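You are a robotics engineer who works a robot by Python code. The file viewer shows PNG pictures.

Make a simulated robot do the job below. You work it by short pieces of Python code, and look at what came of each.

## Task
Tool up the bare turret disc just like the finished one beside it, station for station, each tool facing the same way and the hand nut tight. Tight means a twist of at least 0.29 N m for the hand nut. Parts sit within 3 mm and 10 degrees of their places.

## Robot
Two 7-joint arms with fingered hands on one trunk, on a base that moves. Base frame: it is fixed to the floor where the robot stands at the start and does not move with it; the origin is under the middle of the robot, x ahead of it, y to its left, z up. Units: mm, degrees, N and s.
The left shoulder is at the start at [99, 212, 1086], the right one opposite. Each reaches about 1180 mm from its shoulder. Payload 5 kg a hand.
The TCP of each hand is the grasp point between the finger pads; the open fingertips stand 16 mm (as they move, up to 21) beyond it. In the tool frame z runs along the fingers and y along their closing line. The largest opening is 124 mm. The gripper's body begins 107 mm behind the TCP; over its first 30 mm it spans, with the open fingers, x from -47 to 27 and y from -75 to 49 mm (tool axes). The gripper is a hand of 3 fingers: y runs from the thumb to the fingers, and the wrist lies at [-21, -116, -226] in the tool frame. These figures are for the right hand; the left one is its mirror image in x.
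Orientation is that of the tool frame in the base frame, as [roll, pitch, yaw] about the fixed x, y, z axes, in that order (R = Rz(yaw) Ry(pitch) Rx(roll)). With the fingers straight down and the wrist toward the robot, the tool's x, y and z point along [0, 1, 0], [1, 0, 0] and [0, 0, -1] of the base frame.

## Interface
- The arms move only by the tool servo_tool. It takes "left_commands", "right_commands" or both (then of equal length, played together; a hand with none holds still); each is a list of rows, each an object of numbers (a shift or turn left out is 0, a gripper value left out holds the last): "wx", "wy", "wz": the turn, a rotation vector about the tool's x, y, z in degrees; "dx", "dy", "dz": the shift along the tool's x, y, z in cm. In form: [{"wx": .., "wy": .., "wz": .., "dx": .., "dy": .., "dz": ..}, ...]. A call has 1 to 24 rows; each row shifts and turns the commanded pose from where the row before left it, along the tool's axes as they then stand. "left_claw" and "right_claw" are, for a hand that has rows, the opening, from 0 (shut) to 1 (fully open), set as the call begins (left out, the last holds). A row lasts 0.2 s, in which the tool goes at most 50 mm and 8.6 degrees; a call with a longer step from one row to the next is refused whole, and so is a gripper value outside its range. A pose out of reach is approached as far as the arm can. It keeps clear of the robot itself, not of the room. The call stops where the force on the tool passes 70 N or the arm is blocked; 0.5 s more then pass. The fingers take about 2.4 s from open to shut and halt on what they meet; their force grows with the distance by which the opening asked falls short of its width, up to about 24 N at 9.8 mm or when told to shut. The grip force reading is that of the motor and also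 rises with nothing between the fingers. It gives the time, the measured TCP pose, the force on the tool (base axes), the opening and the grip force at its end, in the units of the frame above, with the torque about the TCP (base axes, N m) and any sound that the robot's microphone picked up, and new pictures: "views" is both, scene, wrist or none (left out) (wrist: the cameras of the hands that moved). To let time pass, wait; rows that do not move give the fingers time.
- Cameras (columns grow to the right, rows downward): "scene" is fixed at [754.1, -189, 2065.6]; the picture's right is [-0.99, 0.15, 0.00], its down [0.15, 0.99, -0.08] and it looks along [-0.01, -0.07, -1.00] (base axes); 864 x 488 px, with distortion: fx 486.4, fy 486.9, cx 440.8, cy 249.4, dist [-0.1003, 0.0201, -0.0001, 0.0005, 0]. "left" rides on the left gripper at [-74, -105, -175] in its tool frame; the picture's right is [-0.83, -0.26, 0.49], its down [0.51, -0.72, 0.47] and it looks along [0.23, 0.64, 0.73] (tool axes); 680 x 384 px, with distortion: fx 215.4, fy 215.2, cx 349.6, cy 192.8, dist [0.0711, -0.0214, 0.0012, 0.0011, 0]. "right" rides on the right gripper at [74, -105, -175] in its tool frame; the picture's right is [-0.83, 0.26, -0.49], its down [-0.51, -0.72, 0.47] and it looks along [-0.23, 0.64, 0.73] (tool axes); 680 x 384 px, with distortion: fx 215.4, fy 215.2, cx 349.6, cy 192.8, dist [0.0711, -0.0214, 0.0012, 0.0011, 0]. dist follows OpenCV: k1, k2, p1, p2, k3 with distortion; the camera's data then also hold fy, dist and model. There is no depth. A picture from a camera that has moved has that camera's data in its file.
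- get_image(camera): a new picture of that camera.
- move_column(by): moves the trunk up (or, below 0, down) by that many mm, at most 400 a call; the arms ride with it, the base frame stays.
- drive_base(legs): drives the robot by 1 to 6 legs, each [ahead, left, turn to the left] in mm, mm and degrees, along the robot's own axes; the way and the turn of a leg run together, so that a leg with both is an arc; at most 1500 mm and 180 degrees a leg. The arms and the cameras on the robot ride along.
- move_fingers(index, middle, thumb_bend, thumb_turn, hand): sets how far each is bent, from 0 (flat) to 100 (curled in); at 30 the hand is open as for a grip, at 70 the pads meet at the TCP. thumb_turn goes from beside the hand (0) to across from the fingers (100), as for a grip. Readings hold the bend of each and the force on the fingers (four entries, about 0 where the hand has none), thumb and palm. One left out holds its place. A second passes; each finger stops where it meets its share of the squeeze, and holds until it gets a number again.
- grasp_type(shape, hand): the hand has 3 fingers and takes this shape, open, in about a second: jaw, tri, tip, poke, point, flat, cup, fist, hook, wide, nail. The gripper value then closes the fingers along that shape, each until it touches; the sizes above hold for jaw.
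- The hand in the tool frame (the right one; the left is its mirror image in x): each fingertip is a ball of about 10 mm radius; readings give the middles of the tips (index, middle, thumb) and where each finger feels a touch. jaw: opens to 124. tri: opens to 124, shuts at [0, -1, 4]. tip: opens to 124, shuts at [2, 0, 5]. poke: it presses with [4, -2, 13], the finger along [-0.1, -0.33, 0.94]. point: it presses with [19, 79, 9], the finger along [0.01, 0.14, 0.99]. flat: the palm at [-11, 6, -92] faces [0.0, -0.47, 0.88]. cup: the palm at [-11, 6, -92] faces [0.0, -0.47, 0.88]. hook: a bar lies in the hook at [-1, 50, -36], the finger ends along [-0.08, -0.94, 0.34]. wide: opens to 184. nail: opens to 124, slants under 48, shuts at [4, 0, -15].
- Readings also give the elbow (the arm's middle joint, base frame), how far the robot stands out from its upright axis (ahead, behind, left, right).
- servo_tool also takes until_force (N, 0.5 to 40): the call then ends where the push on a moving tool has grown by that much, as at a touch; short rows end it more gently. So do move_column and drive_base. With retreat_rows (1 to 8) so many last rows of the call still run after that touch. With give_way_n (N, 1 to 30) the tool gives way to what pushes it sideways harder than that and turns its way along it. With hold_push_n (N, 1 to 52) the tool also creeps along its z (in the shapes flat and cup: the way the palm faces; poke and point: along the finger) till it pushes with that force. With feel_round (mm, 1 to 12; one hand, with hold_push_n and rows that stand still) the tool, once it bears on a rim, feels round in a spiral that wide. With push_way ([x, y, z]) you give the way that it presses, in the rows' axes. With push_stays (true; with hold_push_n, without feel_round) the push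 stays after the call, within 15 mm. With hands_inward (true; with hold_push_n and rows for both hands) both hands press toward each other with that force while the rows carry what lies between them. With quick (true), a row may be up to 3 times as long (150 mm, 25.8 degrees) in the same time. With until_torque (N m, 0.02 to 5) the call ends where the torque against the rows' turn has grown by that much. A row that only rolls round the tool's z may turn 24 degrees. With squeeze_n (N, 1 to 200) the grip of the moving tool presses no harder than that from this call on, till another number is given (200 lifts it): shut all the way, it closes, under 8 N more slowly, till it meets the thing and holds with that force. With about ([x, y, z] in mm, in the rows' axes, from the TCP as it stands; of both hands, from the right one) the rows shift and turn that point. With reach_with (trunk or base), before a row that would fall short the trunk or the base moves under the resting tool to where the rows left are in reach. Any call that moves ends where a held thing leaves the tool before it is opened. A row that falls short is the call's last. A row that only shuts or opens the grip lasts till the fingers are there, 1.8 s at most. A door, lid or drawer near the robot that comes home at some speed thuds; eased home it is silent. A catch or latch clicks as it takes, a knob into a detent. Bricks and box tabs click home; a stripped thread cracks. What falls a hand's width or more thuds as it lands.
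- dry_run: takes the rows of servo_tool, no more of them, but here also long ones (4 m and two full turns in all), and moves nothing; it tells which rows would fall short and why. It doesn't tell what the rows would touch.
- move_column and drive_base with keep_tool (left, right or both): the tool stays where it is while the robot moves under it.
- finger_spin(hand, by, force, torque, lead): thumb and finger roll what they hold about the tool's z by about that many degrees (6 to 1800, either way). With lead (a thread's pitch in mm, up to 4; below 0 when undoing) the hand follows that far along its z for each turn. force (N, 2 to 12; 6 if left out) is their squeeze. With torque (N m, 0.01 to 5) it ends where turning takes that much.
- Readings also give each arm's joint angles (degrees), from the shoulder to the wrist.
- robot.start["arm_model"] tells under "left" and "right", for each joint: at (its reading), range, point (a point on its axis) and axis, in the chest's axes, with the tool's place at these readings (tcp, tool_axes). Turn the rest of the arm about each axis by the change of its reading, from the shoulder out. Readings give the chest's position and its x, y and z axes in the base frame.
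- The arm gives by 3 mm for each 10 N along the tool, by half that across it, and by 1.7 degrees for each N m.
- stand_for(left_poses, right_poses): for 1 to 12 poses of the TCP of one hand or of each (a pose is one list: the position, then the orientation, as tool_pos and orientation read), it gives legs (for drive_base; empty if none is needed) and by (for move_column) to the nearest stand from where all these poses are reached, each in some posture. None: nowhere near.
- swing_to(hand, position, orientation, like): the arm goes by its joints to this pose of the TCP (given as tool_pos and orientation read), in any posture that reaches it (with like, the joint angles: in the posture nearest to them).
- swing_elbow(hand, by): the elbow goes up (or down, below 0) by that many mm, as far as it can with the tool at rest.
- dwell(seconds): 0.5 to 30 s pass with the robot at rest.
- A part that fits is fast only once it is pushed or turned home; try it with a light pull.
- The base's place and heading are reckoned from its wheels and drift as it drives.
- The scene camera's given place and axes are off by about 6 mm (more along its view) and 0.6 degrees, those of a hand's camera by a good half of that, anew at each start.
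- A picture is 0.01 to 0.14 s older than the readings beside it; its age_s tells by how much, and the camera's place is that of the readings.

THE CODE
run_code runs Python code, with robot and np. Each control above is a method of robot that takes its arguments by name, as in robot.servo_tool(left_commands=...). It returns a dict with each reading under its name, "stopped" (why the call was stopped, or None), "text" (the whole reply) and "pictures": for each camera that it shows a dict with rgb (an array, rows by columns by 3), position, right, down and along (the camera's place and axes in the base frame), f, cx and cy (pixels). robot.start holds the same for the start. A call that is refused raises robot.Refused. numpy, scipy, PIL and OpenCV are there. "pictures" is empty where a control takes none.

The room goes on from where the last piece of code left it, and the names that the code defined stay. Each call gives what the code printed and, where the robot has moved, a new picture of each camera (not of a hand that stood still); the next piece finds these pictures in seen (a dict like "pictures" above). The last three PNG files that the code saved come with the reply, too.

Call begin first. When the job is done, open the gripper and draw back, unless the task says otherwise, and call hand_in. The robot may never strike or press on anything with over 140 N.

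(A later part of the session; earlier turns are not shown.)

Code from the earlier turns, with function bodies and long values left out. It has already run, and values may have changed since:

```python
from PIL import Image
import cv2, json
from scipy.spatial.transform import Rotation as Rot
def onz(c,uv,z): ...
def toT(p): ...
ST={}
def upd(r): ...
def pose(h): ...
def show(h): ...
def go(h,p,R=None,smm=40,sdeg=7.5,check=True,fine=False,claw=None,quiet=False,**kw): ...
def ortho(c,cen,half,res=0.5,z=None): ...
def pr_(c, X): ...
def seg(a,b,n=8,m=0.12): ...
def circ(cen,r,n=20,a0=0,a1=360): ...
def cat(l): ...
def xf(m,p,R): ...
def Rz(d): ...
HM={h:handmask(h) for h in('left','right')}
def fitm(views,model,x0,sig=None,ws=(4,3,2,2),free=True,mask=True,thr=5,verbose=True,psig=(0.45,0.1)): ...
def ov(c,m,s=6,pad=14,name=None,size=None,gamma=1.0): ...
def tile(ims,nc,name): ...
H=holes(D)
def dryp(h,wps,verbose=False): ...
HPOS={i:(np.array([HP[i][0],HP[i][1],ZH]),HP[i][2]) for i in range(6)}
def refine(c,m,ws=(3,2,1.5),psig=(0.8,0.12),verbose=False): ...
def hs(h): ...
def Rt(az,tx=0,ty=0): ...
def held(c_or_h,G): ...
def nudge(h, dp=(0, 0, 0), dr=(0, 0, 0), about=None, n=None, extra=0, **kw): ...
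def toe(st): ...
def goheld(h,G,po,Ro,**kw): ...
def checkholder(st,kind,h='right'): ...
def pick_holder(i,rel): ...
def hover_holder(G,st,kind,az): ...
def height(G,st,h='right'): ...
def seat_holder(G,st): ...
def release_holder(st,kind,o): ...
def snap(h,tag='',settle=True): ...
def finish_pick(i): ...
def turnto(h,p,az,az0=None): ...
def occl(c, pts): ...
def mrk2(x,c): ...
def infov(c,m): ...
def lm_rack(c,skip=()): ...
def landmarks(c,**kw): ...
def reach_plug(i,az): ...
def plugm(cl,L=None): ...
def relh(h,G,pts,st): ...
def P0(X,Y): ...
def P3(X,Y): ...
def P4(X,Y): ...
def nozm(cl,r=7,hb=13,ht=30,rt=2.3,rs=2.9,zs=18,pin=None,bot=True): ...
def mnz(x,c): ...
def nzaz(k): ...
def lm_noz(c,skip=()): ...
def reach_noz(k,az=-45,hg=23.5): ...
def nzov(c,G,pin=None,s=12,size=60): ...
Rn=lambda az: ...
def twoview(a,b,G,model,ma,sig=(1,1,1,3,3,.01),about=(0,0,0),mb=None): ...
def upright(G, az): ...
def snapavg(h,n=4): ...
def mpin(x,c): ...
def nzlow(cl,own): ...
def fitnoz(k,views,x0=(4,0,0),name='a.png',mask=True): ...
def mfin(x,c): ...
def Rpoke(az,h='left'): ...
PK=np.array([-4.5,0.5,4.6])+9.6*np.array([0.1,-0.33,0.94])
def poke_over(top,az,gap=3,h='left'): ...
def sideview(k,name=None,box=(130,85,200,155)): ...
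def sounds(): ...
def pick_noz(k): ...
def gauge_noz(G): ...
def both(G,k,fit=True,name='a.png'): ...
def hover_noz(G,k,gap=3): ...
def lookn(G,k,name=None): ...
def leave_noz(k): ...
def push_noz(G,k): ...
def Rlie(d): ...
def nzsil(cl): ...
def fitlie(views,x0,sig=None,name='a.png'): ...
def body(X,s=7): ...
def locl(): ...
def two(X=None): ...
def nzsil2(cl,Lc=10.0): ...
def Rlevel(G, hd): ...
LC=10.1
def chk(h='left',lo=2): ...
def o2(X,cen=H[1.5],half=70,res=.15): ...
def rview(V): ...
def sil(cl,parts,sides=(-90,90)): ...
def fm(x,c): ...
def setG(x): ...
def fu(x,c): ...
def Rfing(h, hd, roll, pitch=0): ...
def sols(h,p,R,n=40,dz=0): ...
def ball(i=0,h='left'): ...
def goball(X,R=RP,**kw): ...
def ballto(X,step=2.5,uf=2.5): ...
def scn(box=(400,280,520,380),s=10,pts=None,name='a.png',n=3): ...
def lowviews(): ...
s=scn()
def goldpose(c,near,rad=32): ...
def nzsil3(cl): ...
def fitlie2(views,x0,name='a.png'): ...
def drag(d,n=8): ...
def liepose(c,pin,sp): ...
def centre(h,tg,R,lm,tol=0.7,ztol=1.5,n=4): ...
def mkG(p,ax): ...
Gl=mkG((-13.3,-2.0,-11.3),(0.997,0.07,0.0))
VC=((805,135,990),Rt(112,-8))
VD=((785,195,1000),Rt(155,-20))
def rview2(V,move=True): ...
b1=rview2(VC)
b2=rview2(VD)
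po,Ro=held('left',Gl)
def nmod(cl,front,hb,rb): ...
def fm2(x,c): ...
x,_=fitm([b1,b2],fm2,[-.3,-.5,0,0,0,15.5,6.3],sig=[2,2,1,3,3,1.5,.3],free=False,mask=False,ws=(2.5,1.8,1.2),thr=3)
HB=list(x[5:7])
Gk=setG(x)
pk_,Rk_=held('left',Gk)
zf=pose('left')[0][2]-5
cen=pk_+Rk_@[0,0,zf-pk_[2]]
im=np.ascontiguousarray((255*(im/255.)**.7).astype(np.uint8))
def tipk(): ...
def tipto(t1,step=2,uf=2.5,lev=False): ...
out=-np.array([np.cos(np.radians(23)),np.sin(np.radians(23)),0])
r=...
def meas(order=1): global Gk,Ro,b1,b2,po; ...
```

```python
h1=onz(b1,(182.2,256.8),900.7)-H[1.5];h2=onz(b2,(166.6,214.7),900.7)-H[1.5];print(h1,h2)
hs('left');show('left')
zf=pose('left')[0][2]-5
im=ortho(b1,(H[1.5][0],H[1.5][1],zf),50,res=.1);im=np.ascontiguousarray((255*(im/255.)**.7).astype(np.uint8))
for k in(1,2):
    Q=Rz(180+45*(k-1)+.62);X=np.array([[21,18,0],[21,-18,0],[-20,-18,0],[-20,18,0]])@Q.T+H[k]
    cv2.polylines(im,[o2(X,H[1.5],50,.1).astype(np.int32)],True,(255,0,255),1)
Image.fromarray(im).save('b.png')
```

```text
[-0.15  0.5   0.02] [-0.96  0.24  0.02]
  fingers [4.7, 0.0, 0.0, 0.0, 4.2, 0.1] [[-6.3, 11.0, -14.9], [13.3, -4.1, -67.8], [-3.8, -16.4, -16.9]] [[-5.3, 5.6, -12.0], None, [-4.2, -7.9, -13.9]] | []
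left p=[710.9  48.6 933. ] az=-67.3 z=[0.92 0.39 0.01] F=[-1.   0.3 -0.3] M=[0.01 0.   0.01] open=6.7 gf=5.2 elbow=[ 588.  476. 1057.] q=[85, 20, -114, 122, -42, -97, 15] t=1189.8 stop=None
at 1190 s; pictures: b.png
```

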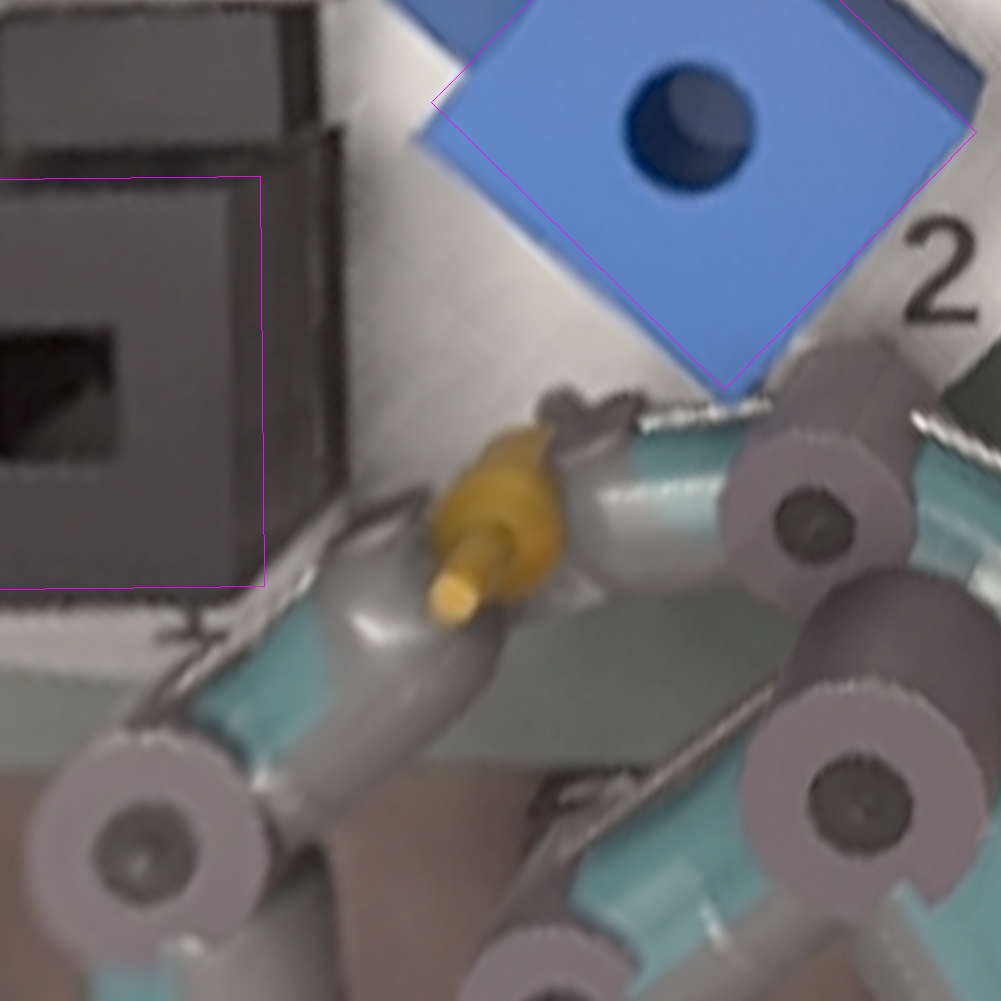

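```python
HO=np.array([-0.4,0.4,0])
r=tipto(HO+[0,0,2.2],1,uf=3.5)
for i in range(3):
    t,_=tipk()
    if np.linalg.norm((t-HO)[:2])<0.55 and t[2]>0.8:break
    r=tipto(t+(HO+[0,0,2.2]-t)*.7,1,uf=3.5)
meas(0);hs('left')
```

```text
tip [-1.07 -1.1   1.75] [ 0.3 -0.9] F [-1.5 -0.2  0.2] [6.5, 0.0, 0.1, 0.1, 4.5, 0.0]  []
tip [-0.89 -0.47  1.65] [ 0.3 -0.9] F [-2.7 -1.3 -0.2] [7.9, 0.1, 0.0, 0.0, 4.6, 0.0]  []
tip [-0.75  1.54  2.05] [ 0.3 -0.9] F [-4.7 -3.  -0.7] [8.7, 0.0, 0.0, 0.1, 6.7, 0.0]  []
tip [-0.58  1.38  2.05] [ 0.3 -0.9] F [-6.1 -2.6  0.5] [9.2, 0.1, 0.0, 0.0, 7.2, 0.1]  []
refine d [-0.23  0.27 -0.55 -0.02  0.   -0.15] sd [0.13 0.12 0.17 0.09 0.08 0.05] (220, 0.19)
refine d [-0.01  0.1   0.28 -0.07 -0.08 -0.07] sd [0.15 0.14 0.22 0.09 0.09 0.06] (188, 0.23)
fit [-0.62  0.01  0.45 -0.34 -0.81] sd [0.26 0.18 0.32 0.59 0.43] n 67 med|r| 0.2
tip (array([-1.26,  1.41,  2.17]), array([-0.34, -0.81]))
  fingers [8.4, 0.0, 0.0, 0.0, 5.2, 0.1] [[-6.0, 10.6, -14.2], [13.3, -4.1, -67.8], [-3.8, -16.4, -16.9]] [[-4.6, 14.0, -10.0], None, [-4.5, -10.6, -11.7]] | []
at 1196 s; pictures: scene, right, a.png
```

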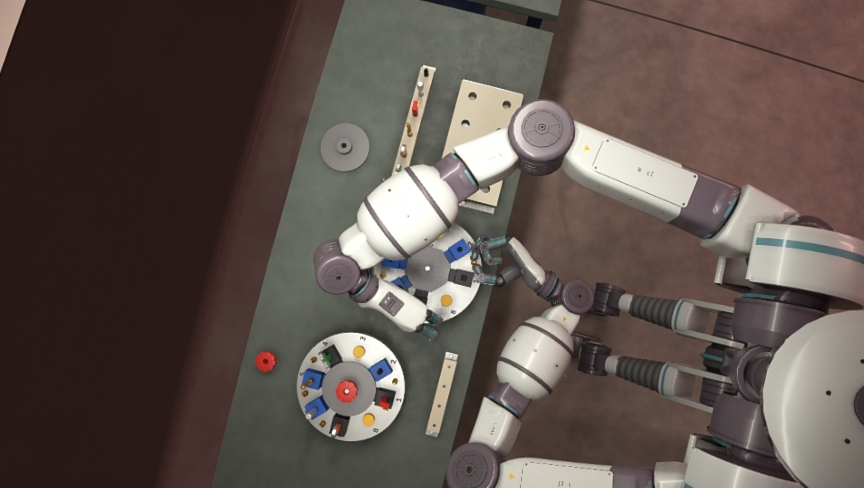

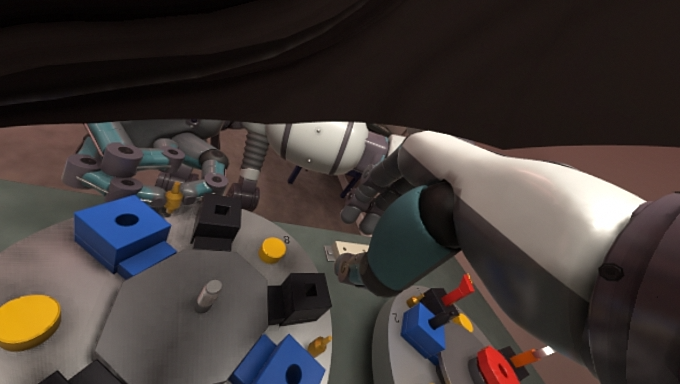

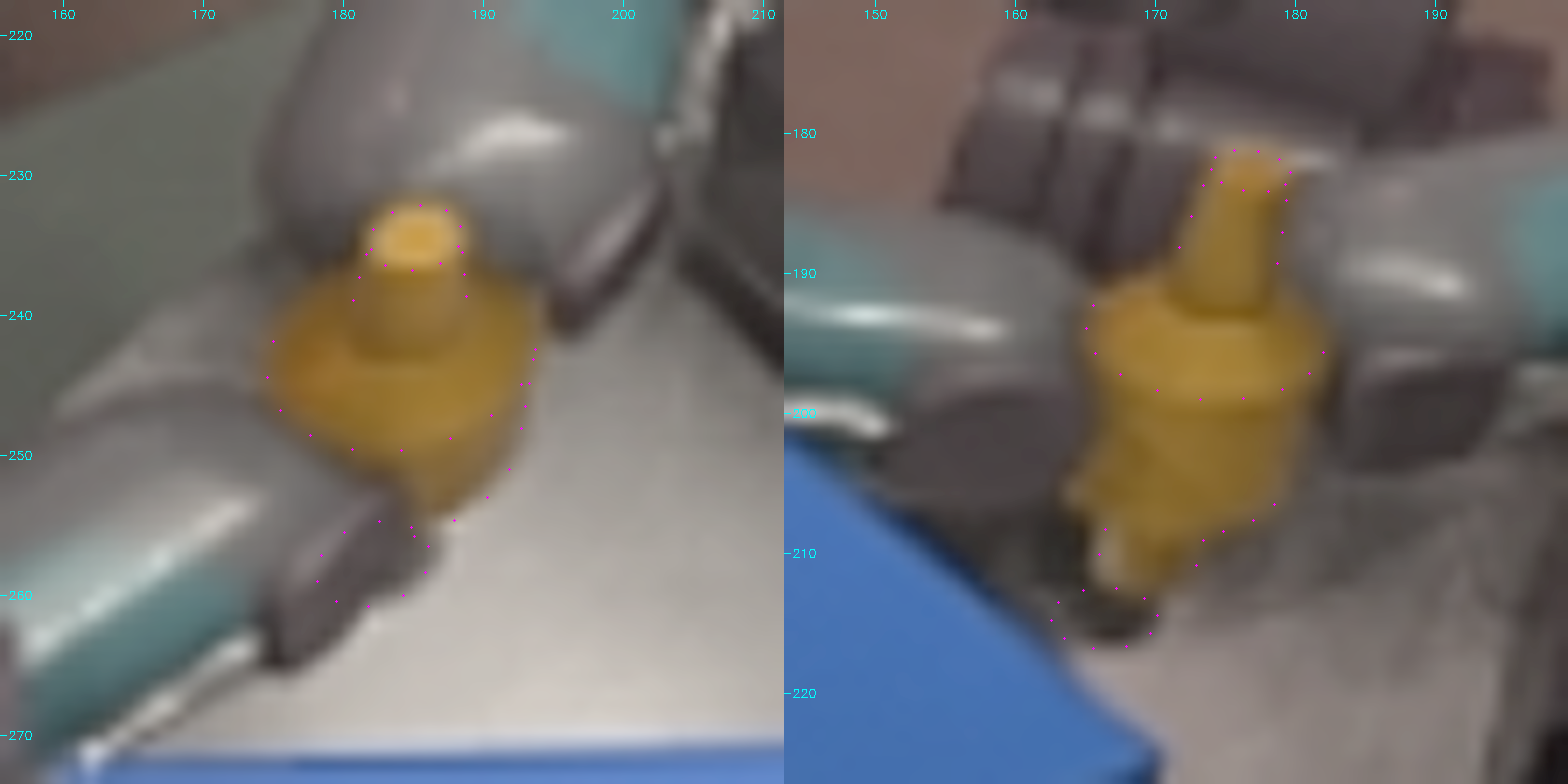

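```python
nin=-out;tan=np.array([nin[1],-nin[0],0])
t,tl=tipk();pin_=H[1.5]+t+[0,0,21]
nudge('left',-nin*3.0+tan*0.9+[0,0,.5],tan*2.8+[0,0,-1.0],about=pin_,n=4,extra=2)
upd(robot.dwell(seconds=.5));print(tipk(),toT(ST['left_wrist_force']).round(1));hs('left')
meas(1);t,tl=tipk();print('radial',(t-HO)@nin,'tang',(t-HO)@tan,toT(ST['left_wrist_force']).round(1))
```

```text
(array([-0.71, -0.3 ,  2.56]), array([-2.61, -1.64])) [ 0.2 -0.  -0.9]
  fingers [4.2, 0.0, 0.1, 0.0, 4.4, 0.0] [[-6.0, 10.6, -14.2], [13.3, -4.1, -67.8], [-3.2, -15.9, -15.3]] [[-4.5, 3.8, -10.7], None, [-3.9, -7.8, -12.7]] | []
refine d [-0.06  0.06  0.31 -0.07 -0.1  -0.07] sd [0.15 0.14 0.23 0.09 0.09 0.06] (193, 0.23)
refine d [-0.44  1.12 -0.48 -0.03  0.01 -0.14] sd [0.13 0.12 0.17 0.09 0.08 0.05] (222, 0.21)
fit [ 1.52  0.85  1.   -3.   -0.53] sd [0.25 0.17 0.29 0.58 0.42] n 67 med|r| 0.17
tip (array([0.84, 0.24, 3.54]), array([-3.  , -0.52]))
radial 1.08008980689524 tang 0.6303948260168114 [-0.1  0.1 -0.2]
at 1201 s; pictures: scene, right, a.png
```

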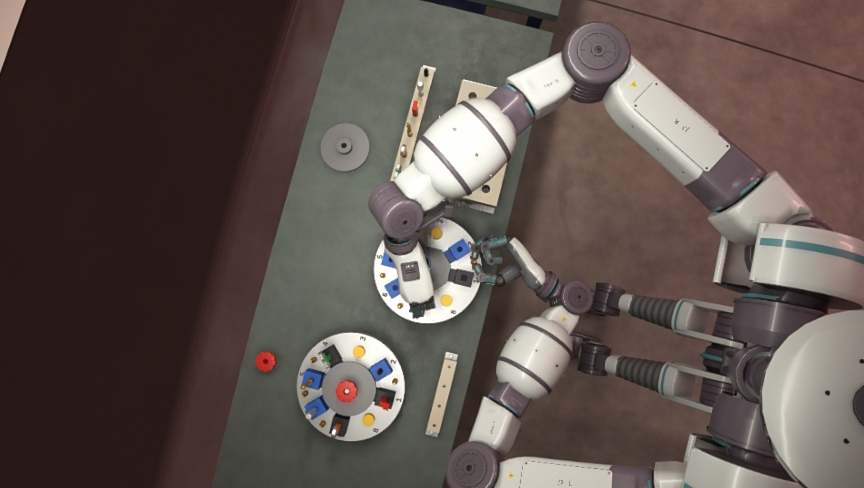

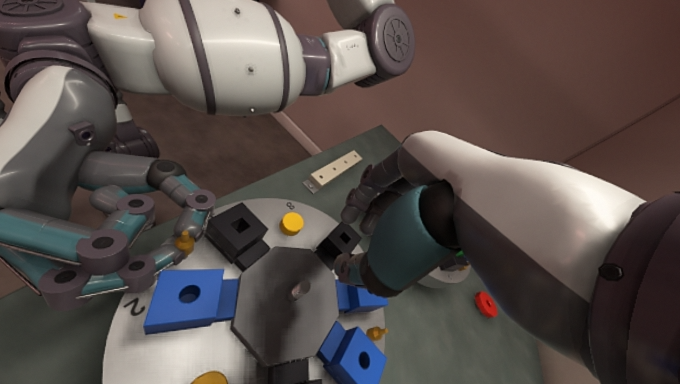

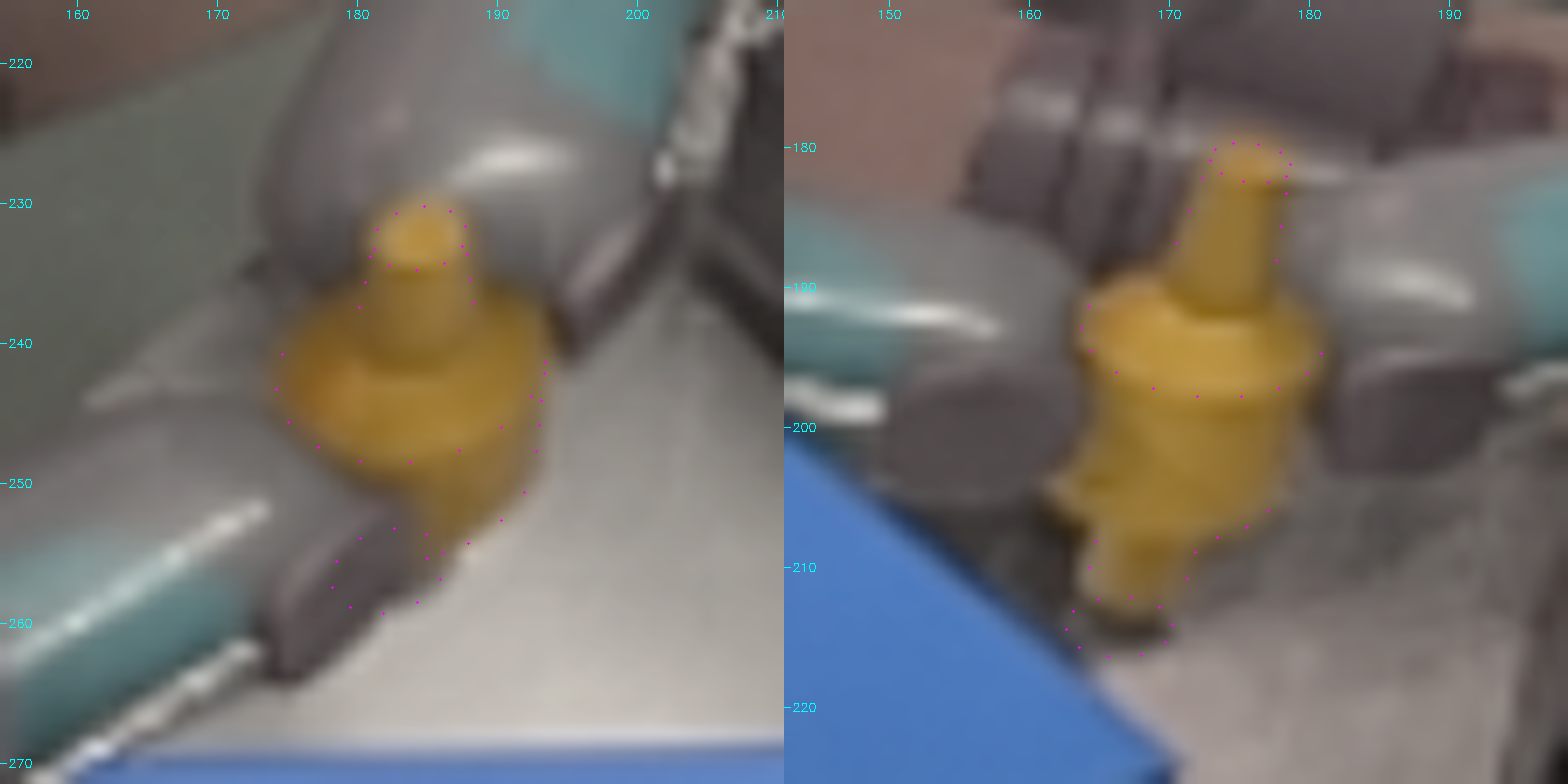

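```python
r=tipto([-0.1,0.2,-2.5],0.8,uf=2.5)
if not r['stopped']:r=tipto([-0.3,0.1,-9],0.8,uf=3.5)
hs('left')
meas(0)
```

```text
tip [-0.22  1.06 -2.44] [-2.9 -0.4] F [-0.1 -0.  -0.1] [4.5, 0.0, 0.1, 0.0, 3.9, 0.0]  []
tip [-1.29 -0.5  -6.04] [-2.9 -0.5] F [-0.7 -0.6  0.1] [4.7, 0.0, 0.0, 0.0, 4.0, 0.0] stopped in row 6 (le []
  fingers [4.7, 0.0, 0.0, 0.0, 4.0, 0.0] [[-6.0, 10.6, -14.2], [13.3, -4.1, -67.8], [-3.2, -15.9, -15.3]] [[-2.8, 3.8, -9.5], None, [-3.8, -8.2, -12.8]] | ["stopped in row 6 (left hand): the force on the tool changed by as much as was asked; the commanded pose now lies on the row's line, as far along as the tool got"]
refine d [-0.48  1.21 -0.58 -0.04 -0.   -0.17] sd [0.13 0.12 0.17 0.09 0.08 0.05] (222, 0.2)
refine d [ 0.43 -0.84 -0.66 -0.1  -0.11 -0.16] sd [0.15 0.15 0.23 0.09 0.09 0.06] (176, 0.22)
fit [-0.06  0.14  0.09 -4.36 -1.04] sd [0.25 0.18 0.31 0.61 0.44] n 67 med|r| 0.2
tip (array([-0.02,  0.06, -4.75]), array([-4.36, -1.04]))
at 1208 s; pictures: scene, right, left, a.png
```

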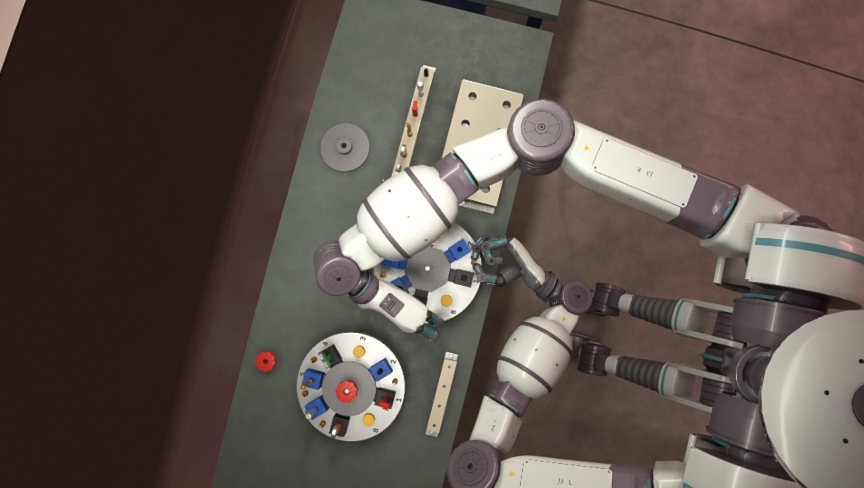

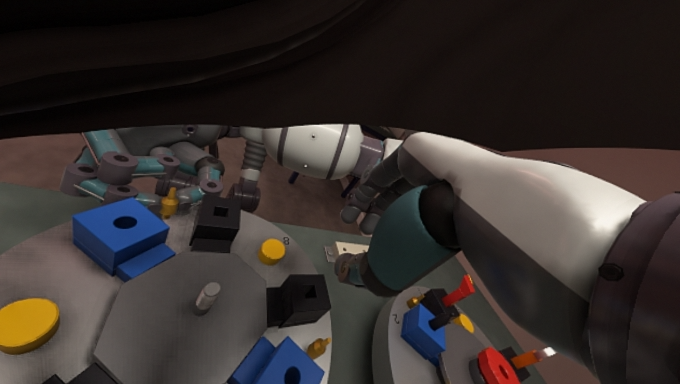

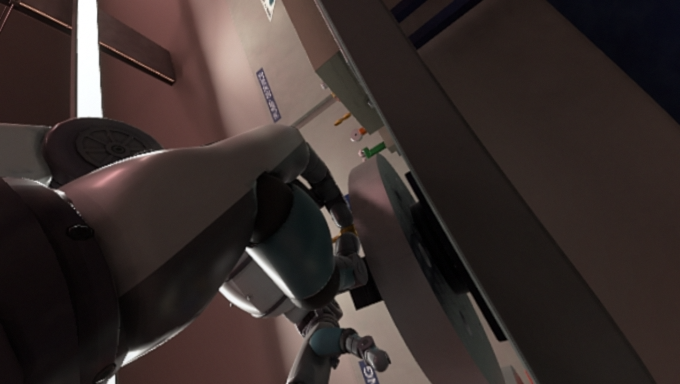

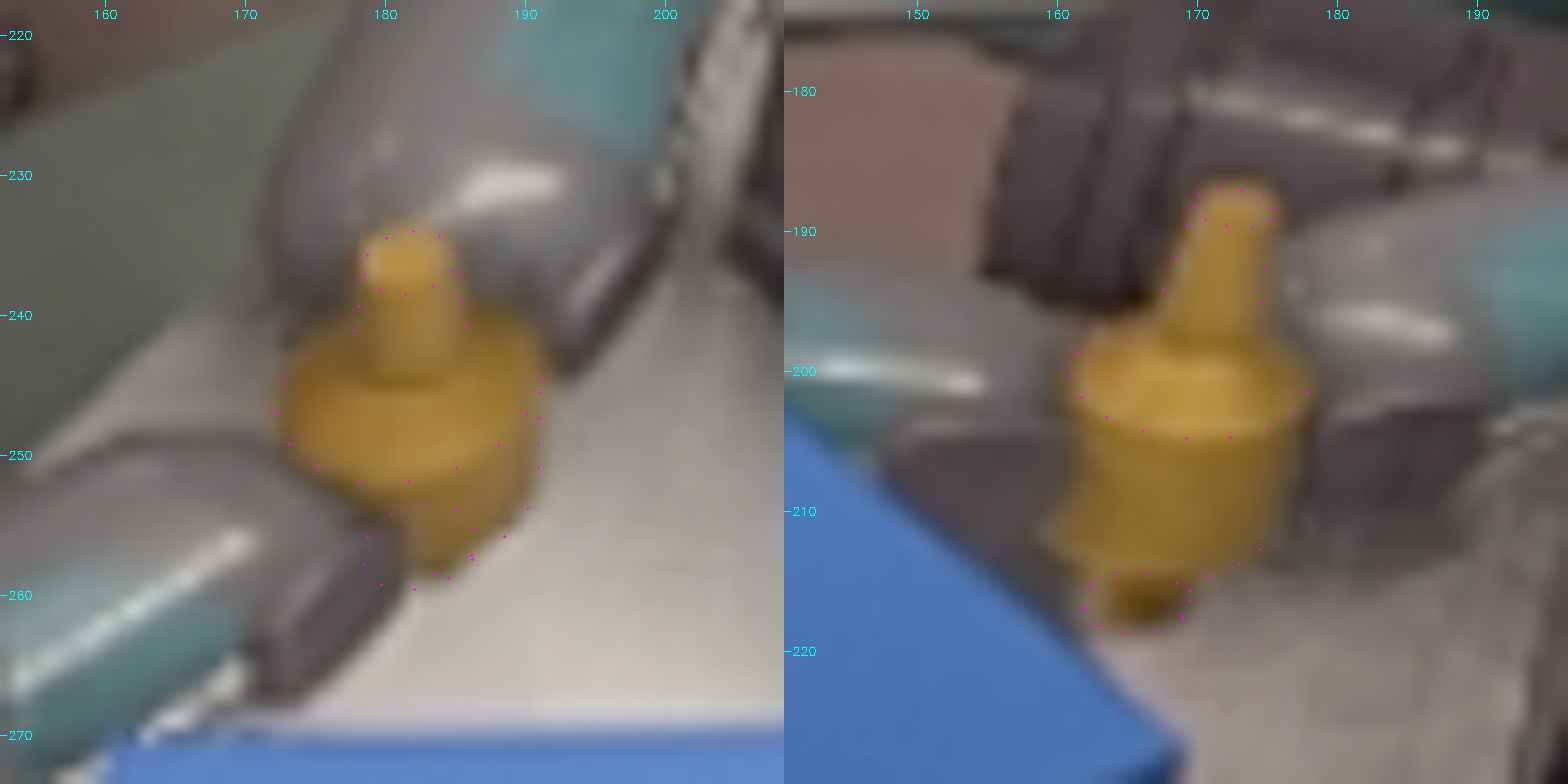

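```python
t,_=tipk()
r=tipto(t+nin*0.6+[0,0,-5],0.7,uf=8);hs('left');print(sounds())
meas(1);print(toT(ST['left_wrist_force']).round(1))
```

```text
tip [ 0.08  0.83 -8.82] [-4.2 -0.9] F [ 0.5 -0.1  5.4] [6.0, 0.1, 0.1, 0.1, 4.4, 0.0]  []
  fingers [6.0, 0.1, 0.1, 0.1, 4.4, 0.0] [[-6.0, 10.6, -14.2], [13.3, -4.1, -67.8], [-1.9, -16.0, -15.8]] [[-1.4, 3.6, -9.3], None, [-1.9, -7.6, -12.1]] | []
[]
refine d [ 0.38 -0.98 -0.63 -0.1  -0.11 -0.15] sd [0.15 0.15 0.23 0.09 0.09 0.06] (172, 0.21)
refine d [-0.69 -0.54 -0.33 -0.06 -0.03 -0.05] sd [0.13 0.12 0.17 0.09 0.08 0.05] (219, 0.2)
fit [ 0.75 -0.9   2.45 -4.1  -0.1 ] sd [0.25 0.19 0.36 0.61 0.5 ] n 66 med|r| 0.3
tip (array([-0.11,  0.66, -7.18]), array([-4.09, -0.1 ]))
[ 0.  -0.9  2.1]
at 1213 s; pictures: scene, right, left, a.png
```

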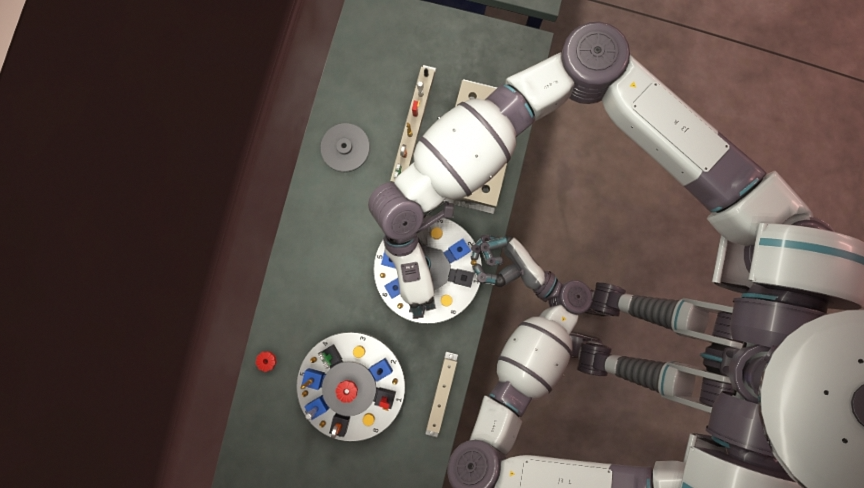

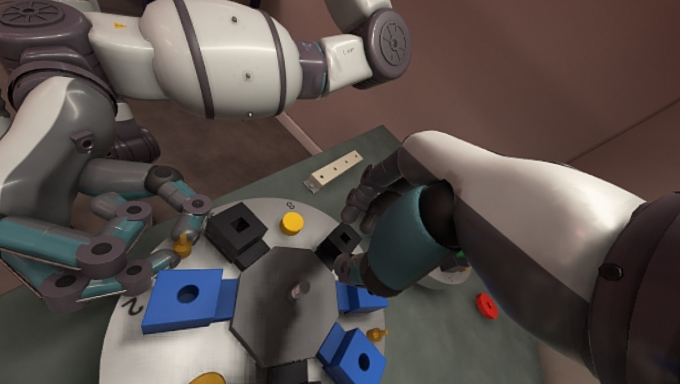

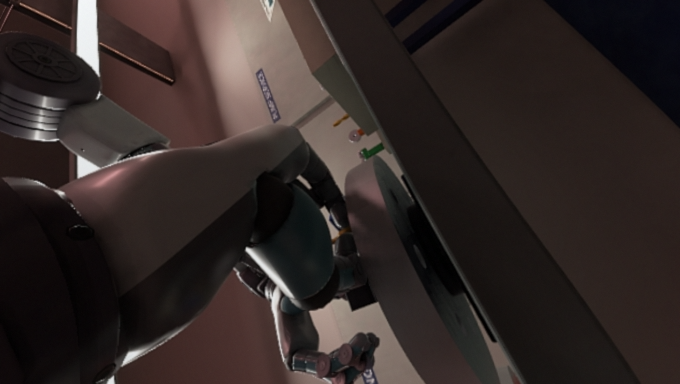

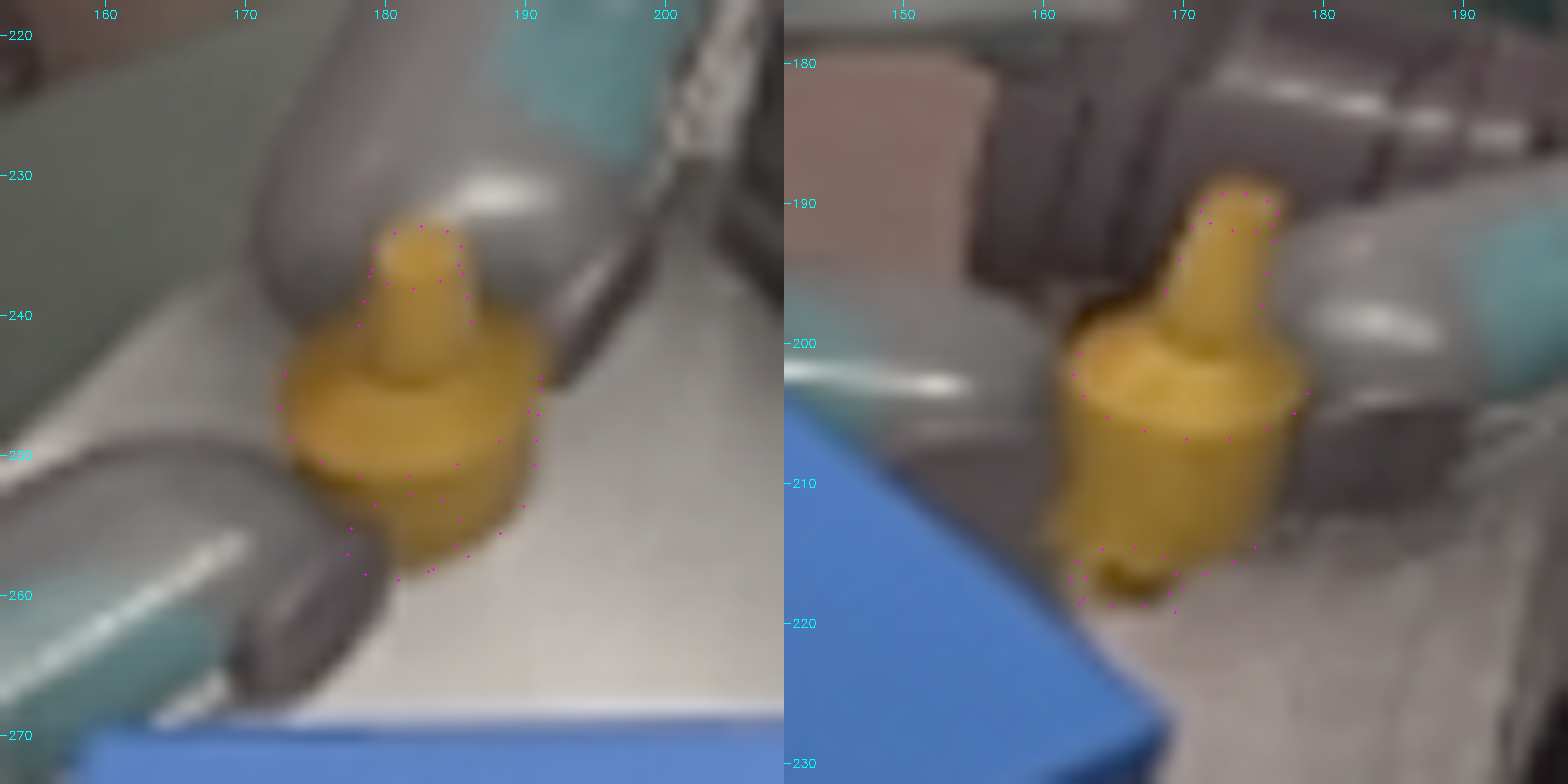

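```python
nudge('left',-nin*0.8+[0,0,.8],n=3,claw=0.09);show('left');hs('left')
nudge('left',-nin*2.5+[0,0,.5],n=4,claw=0.14,until_force=5);show('left');hs('left')
nudge('left',-nin*3+[0,0,.5],n=4,claw=0.18,until_force=5);show('left');hs('left')
b=rview2(VC,False);ov(b,circ(H[1.5],6.3,12),10,size=90,gamma=.7,name='a.png');
```

```text
left p=[710.   48.9 917.5] az=-68.4 z=[0.93 0.37 0.05] F=[ 0.7 -0.8  1.1] M=[ 0.04 -0.01 -0.03] open=11.2 gf=0.1 elbow=[ 581.  477. 1046.] q=[84, 20, -116, 120, -46, -96, 15] t=1214.7 stop=None
  fingers [0.0, 0.1, 0.0, 0.1, 0.1, 0.0] [[-5.1, 16.1, -14.5], [13.7, -5.1, -58.1], [-3.1, -16.9, -16.0]] [[-1.7, 4.3, -9.3], None, [-1.8, -8.3, -11.6]] | []
left p=[707.8  48.8 918.6] az=-68.4 z=[0.93 0.37 0.05] F=[-0.2 -0.3  0.6] M=[ 0.   -0.03  0.  ] open=16.4 gf=0.0 elbow=[ 585.  477. 1042.] q=[84, 20, -116, 120, -46, -97, 14] t=1215.9 stop=None
  fingers [0.0, 0.0, 0.0, 0.1, 0.0, 0.1] [[-5.0, 18.9, -14.1], [13.2, -3.7, -56.8], [-2.8, -19.9, -15.7]] [[-1.7, 4.3, -9.3], None, [-1.8, -8.3, -11.6]] | []
left p=[705.4  46.9 918.1] az=-68.2 z=[0.93 0.37 0.05] F=[0.5 0.7 0.6] M=[ 0.02 -0.   -0.01] open=21.1 gf=0.1 elbow=[ 578.  477. 1044.] q=[84, 20, -116, 120, -46, -97, 14] t=1217.2 stop=None
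  fingers [0.1, 0.1, 0.1, 0.0, 0.0, 0.0] [[-5.5, 21.3, -13.4], [13.2, -3.7, -56.8], [-2.8, -21.3, -16.6]] [[-1.7, 4.3, -9.3], None, [-1.8, -8.3, -11.6]] | []
refine d [-0.6  -0.5  -0.29 -0.07 -0.02 -0.06] sd [0.13 0.12 0.17 0.09 0.08 0.05] (224, 0.22)
at 1218 s; pictures: scene, left, a.png
```

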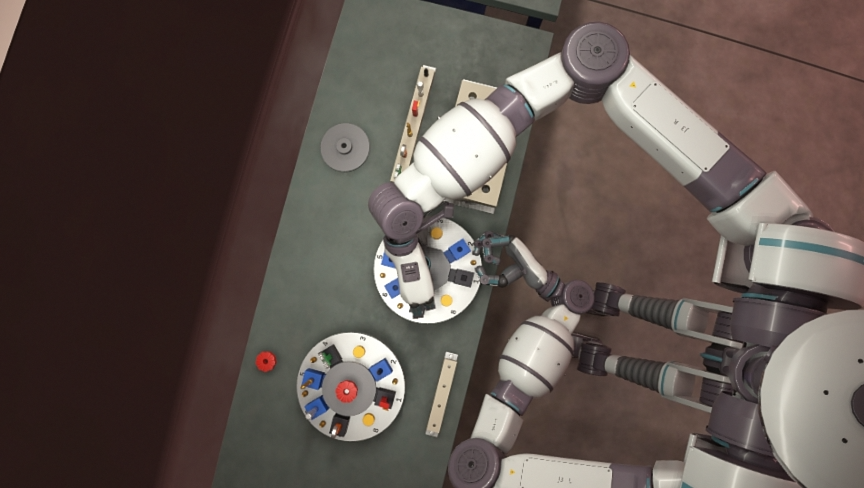

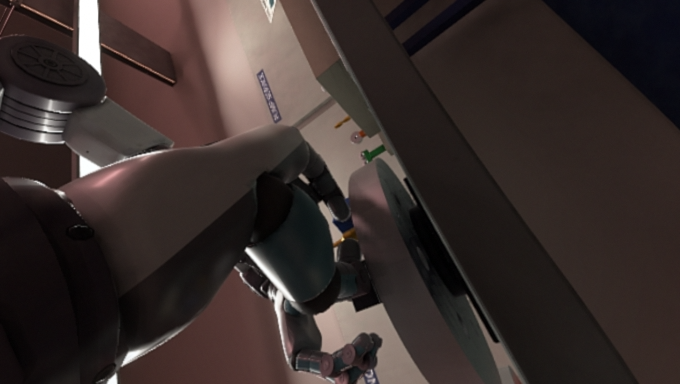

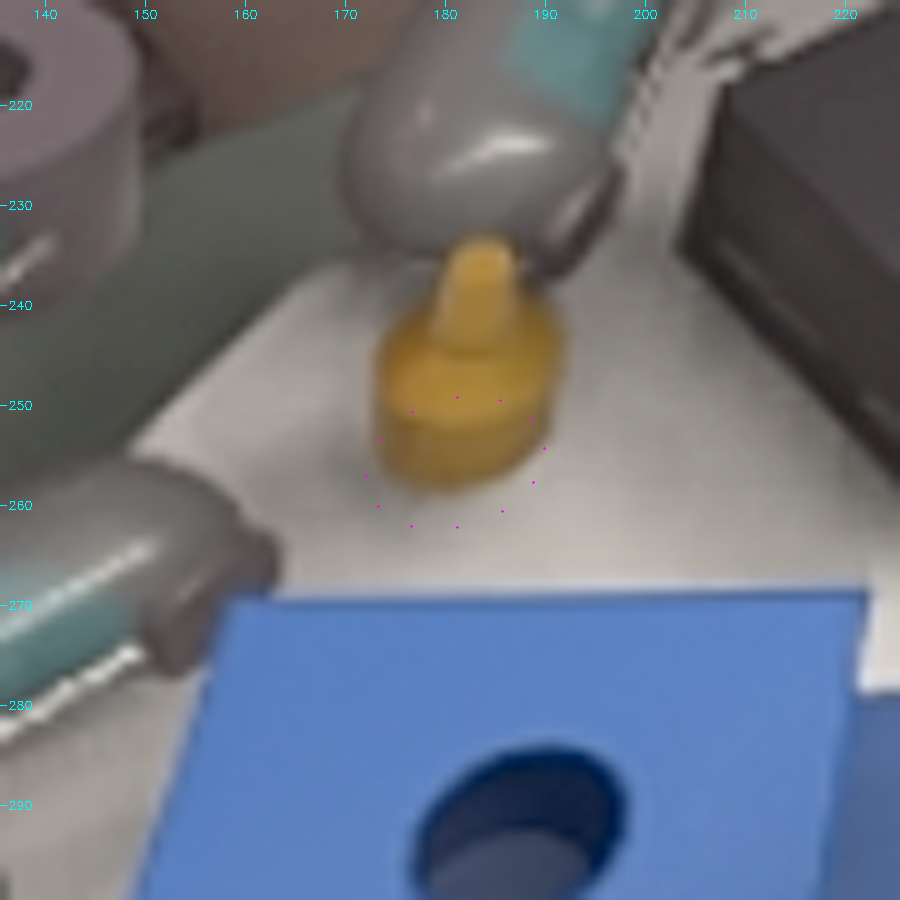

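```python
r=nudge('left',-nin*25+[0,0,3],n=8,until_force=4);show('left')
p,R=pose('left');go('left',p+[0,10,60],R,smm=15,quiet=True)
go('left',(690,230,1010),Rlevel(Gl,15),smm=20)
b1=rview2(VC,False);b2=rview2(((790,170,995),Rt(140,-15)))
x,top=fitnoz(1.5,[b1,b2],(5,0,0));print(x,top-H[1.5])
go('right',(790,100,1020),Rt(112,-8),smm=20)
upd(robot.grasp_type(shape='poke',hand='right'));upd(robot.dwell(seconds=2));hs('right');print(PK)
```

```text
left p=[682.1  37.7 922.6] az=-68.3 z=[0.93 0.37 0.05] F=[ 0.1  0.4 -0.4] M=[ 0.   -0.01  0.  ] open=21.1 gf=0.1 elbow=[ 564.  473. 1022.] q=[80, 19, -114, 121, -49, -97, 10] t=1219.6 stop=None
left p=[ 688.3  229.9 1008.1] az=-75.2 z=[0.97 0.26 0.01] F=[-0.5  0.4  0. ] M=[0.02 0.02 0.  ] open=21.1 gf=0.0 elbow=[ 472.  703. 1160.] q=[93, 52, -119, 142, -51, -77, 19] t=1223.7 stop=None
refine d [-0.64 -0.42 -0.33 -0.07 -0.01 -0.06] sd [0.12 0.12 0.17 0.09 0.08 0.05] (236, 0.21)
refine d [-0.96  0.34 -0.47 -0.04  0.02 -0.23] sd [0.15 0.14 0.18 0.09 0.09 0.05] (203, 0.2)
fit [ 6.4  -3.07  1.72] sd [0.51 0.65 0.33] n 51 med|r| 0.24
[ 6.4  -3.07  1.72] [-1.96  1.09 36.43]
right p=[ 789.6  100.3 1020.2] az=112.1 z=[-0.05  0.13 -0.99] F=[ 0.2  1.1 -0.1] M=[-0.01  0.03 -0.03] open=31.0 gf=0.0 elbow=[ 581. -365. 1257.] q=[109, 42, -91, 96, 127, -65, -68] t=1227.3 stop=None
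  fingers [0.0, 0.0, 0.0, 0.0, 0.0, 0.0] [[4.3, 1.0, 3.9], [-12.2, -3.6, -57.3], [7.9, -3.8, -50.0]] [[7.1, 12.1, 4.0], [-10.3, 12.0, 4.6], [-0.4, -13.1, 3.1]] | []
[-3.54 -2.67 13.62]
at 1231 s; pictures: scene, right, left, a.png
```

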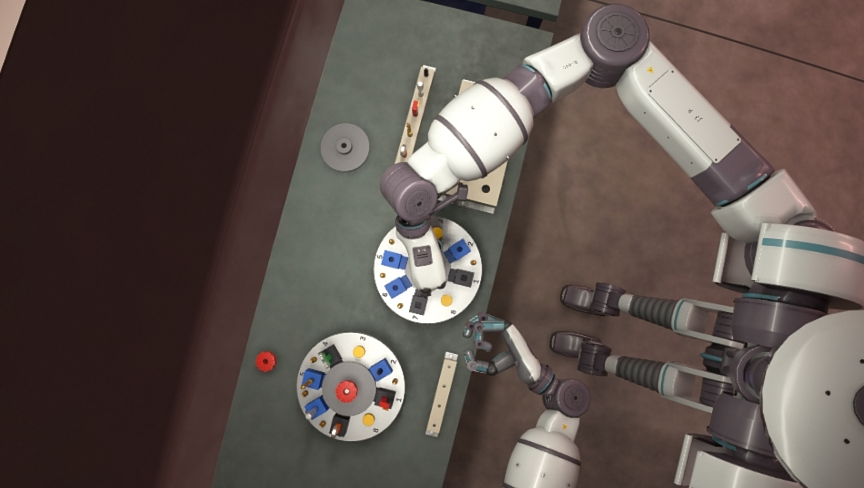

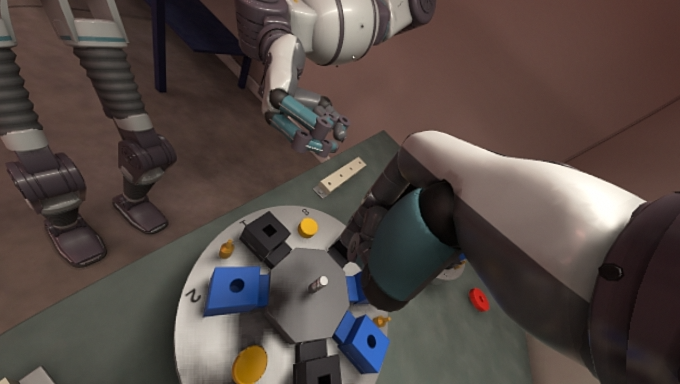

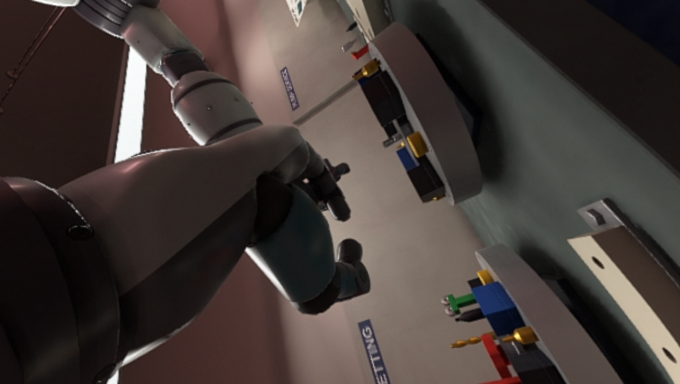

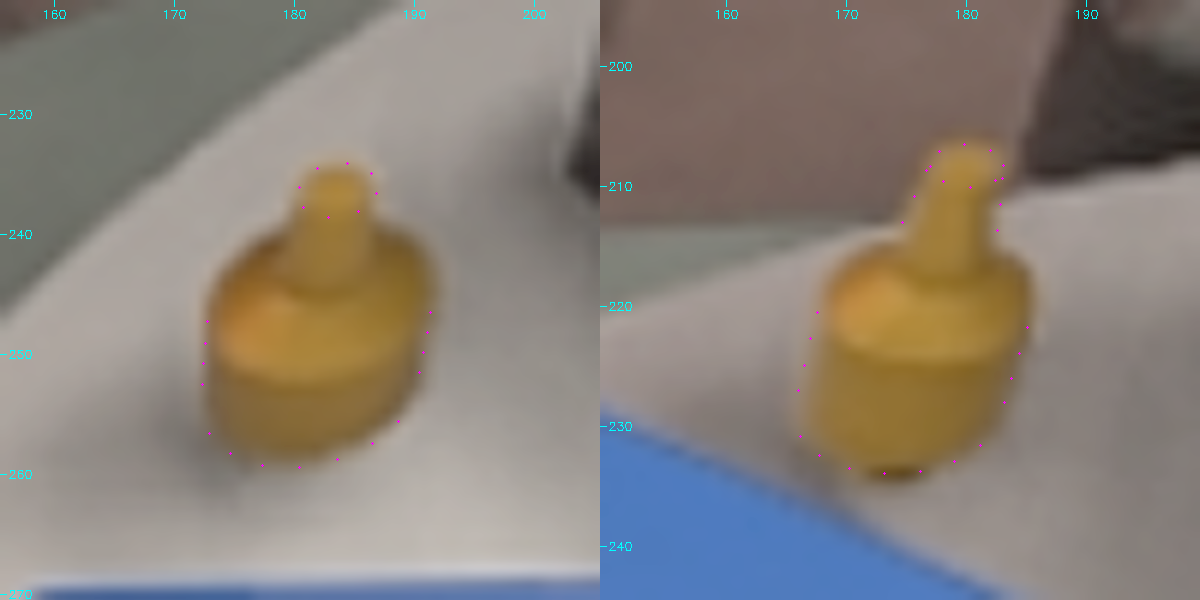

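```python
wps=[((735,280,1010),Rfing('left',10,180,40)),((730,320,1030),-64)]
print(dryp('left',wps))
for p,R in wps:go('left',p,R,smm=20,sdeg=5,quiet=True)
show('left')
go('right',(720,50,1000),Rpoke(95,'right'),smm=20)
poke_over(top+[0.4,-0.2,0],95,gap=3,h='right')
for i in range(6):
    r=nudge('right',(0.25,-0.15,-3.5),n=4,until_force=14);show('right');hs('right');s=sounds()
    if any('snap' in x for x in s) or toT(ST['right_wrist_force'])[2]>18:break
print(s)
```

```text
left hand would fall short: row 1, 2 (row 1: joint 4 at its end (1 is at the shoulder); short by 20.0 mm and 12.0 degrees; another posture of the arm reaches the last pose; with reach_with the robot looks for a place from which the rows are in reach) [0, 0, 1, 1]
Traceback (most recent call last):
  File "code154", line 4, in <module>
    for p,R in wps:go('left',p,R,smm=20,sdeg=5,quiet=True)
                   ~~^^^^^^^^^^^^^^^^^^^^^^^^^^^^^^^^^^^^^
  File "code7", line 16, in go
    raise RuntimeError('dry: '+t)
RuntimeError: dry: left hand would fall short: row 4, 6 (row 4: joint 4 at its end (1 is at the shoulder); short by 3.0 mm and 2.0 degrees; another posture of the arm reaches the last pose; with reach_with the robot looks for a place from which the rows are in reach)
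left fingertips at the last pose, as now bent (base frame): [[768.0, -41.0, 1015.0], [752.0, -11.0, 1056.0], [777.0, 1.0, 1018.0]]
at 1231 s; pictures: scene
```

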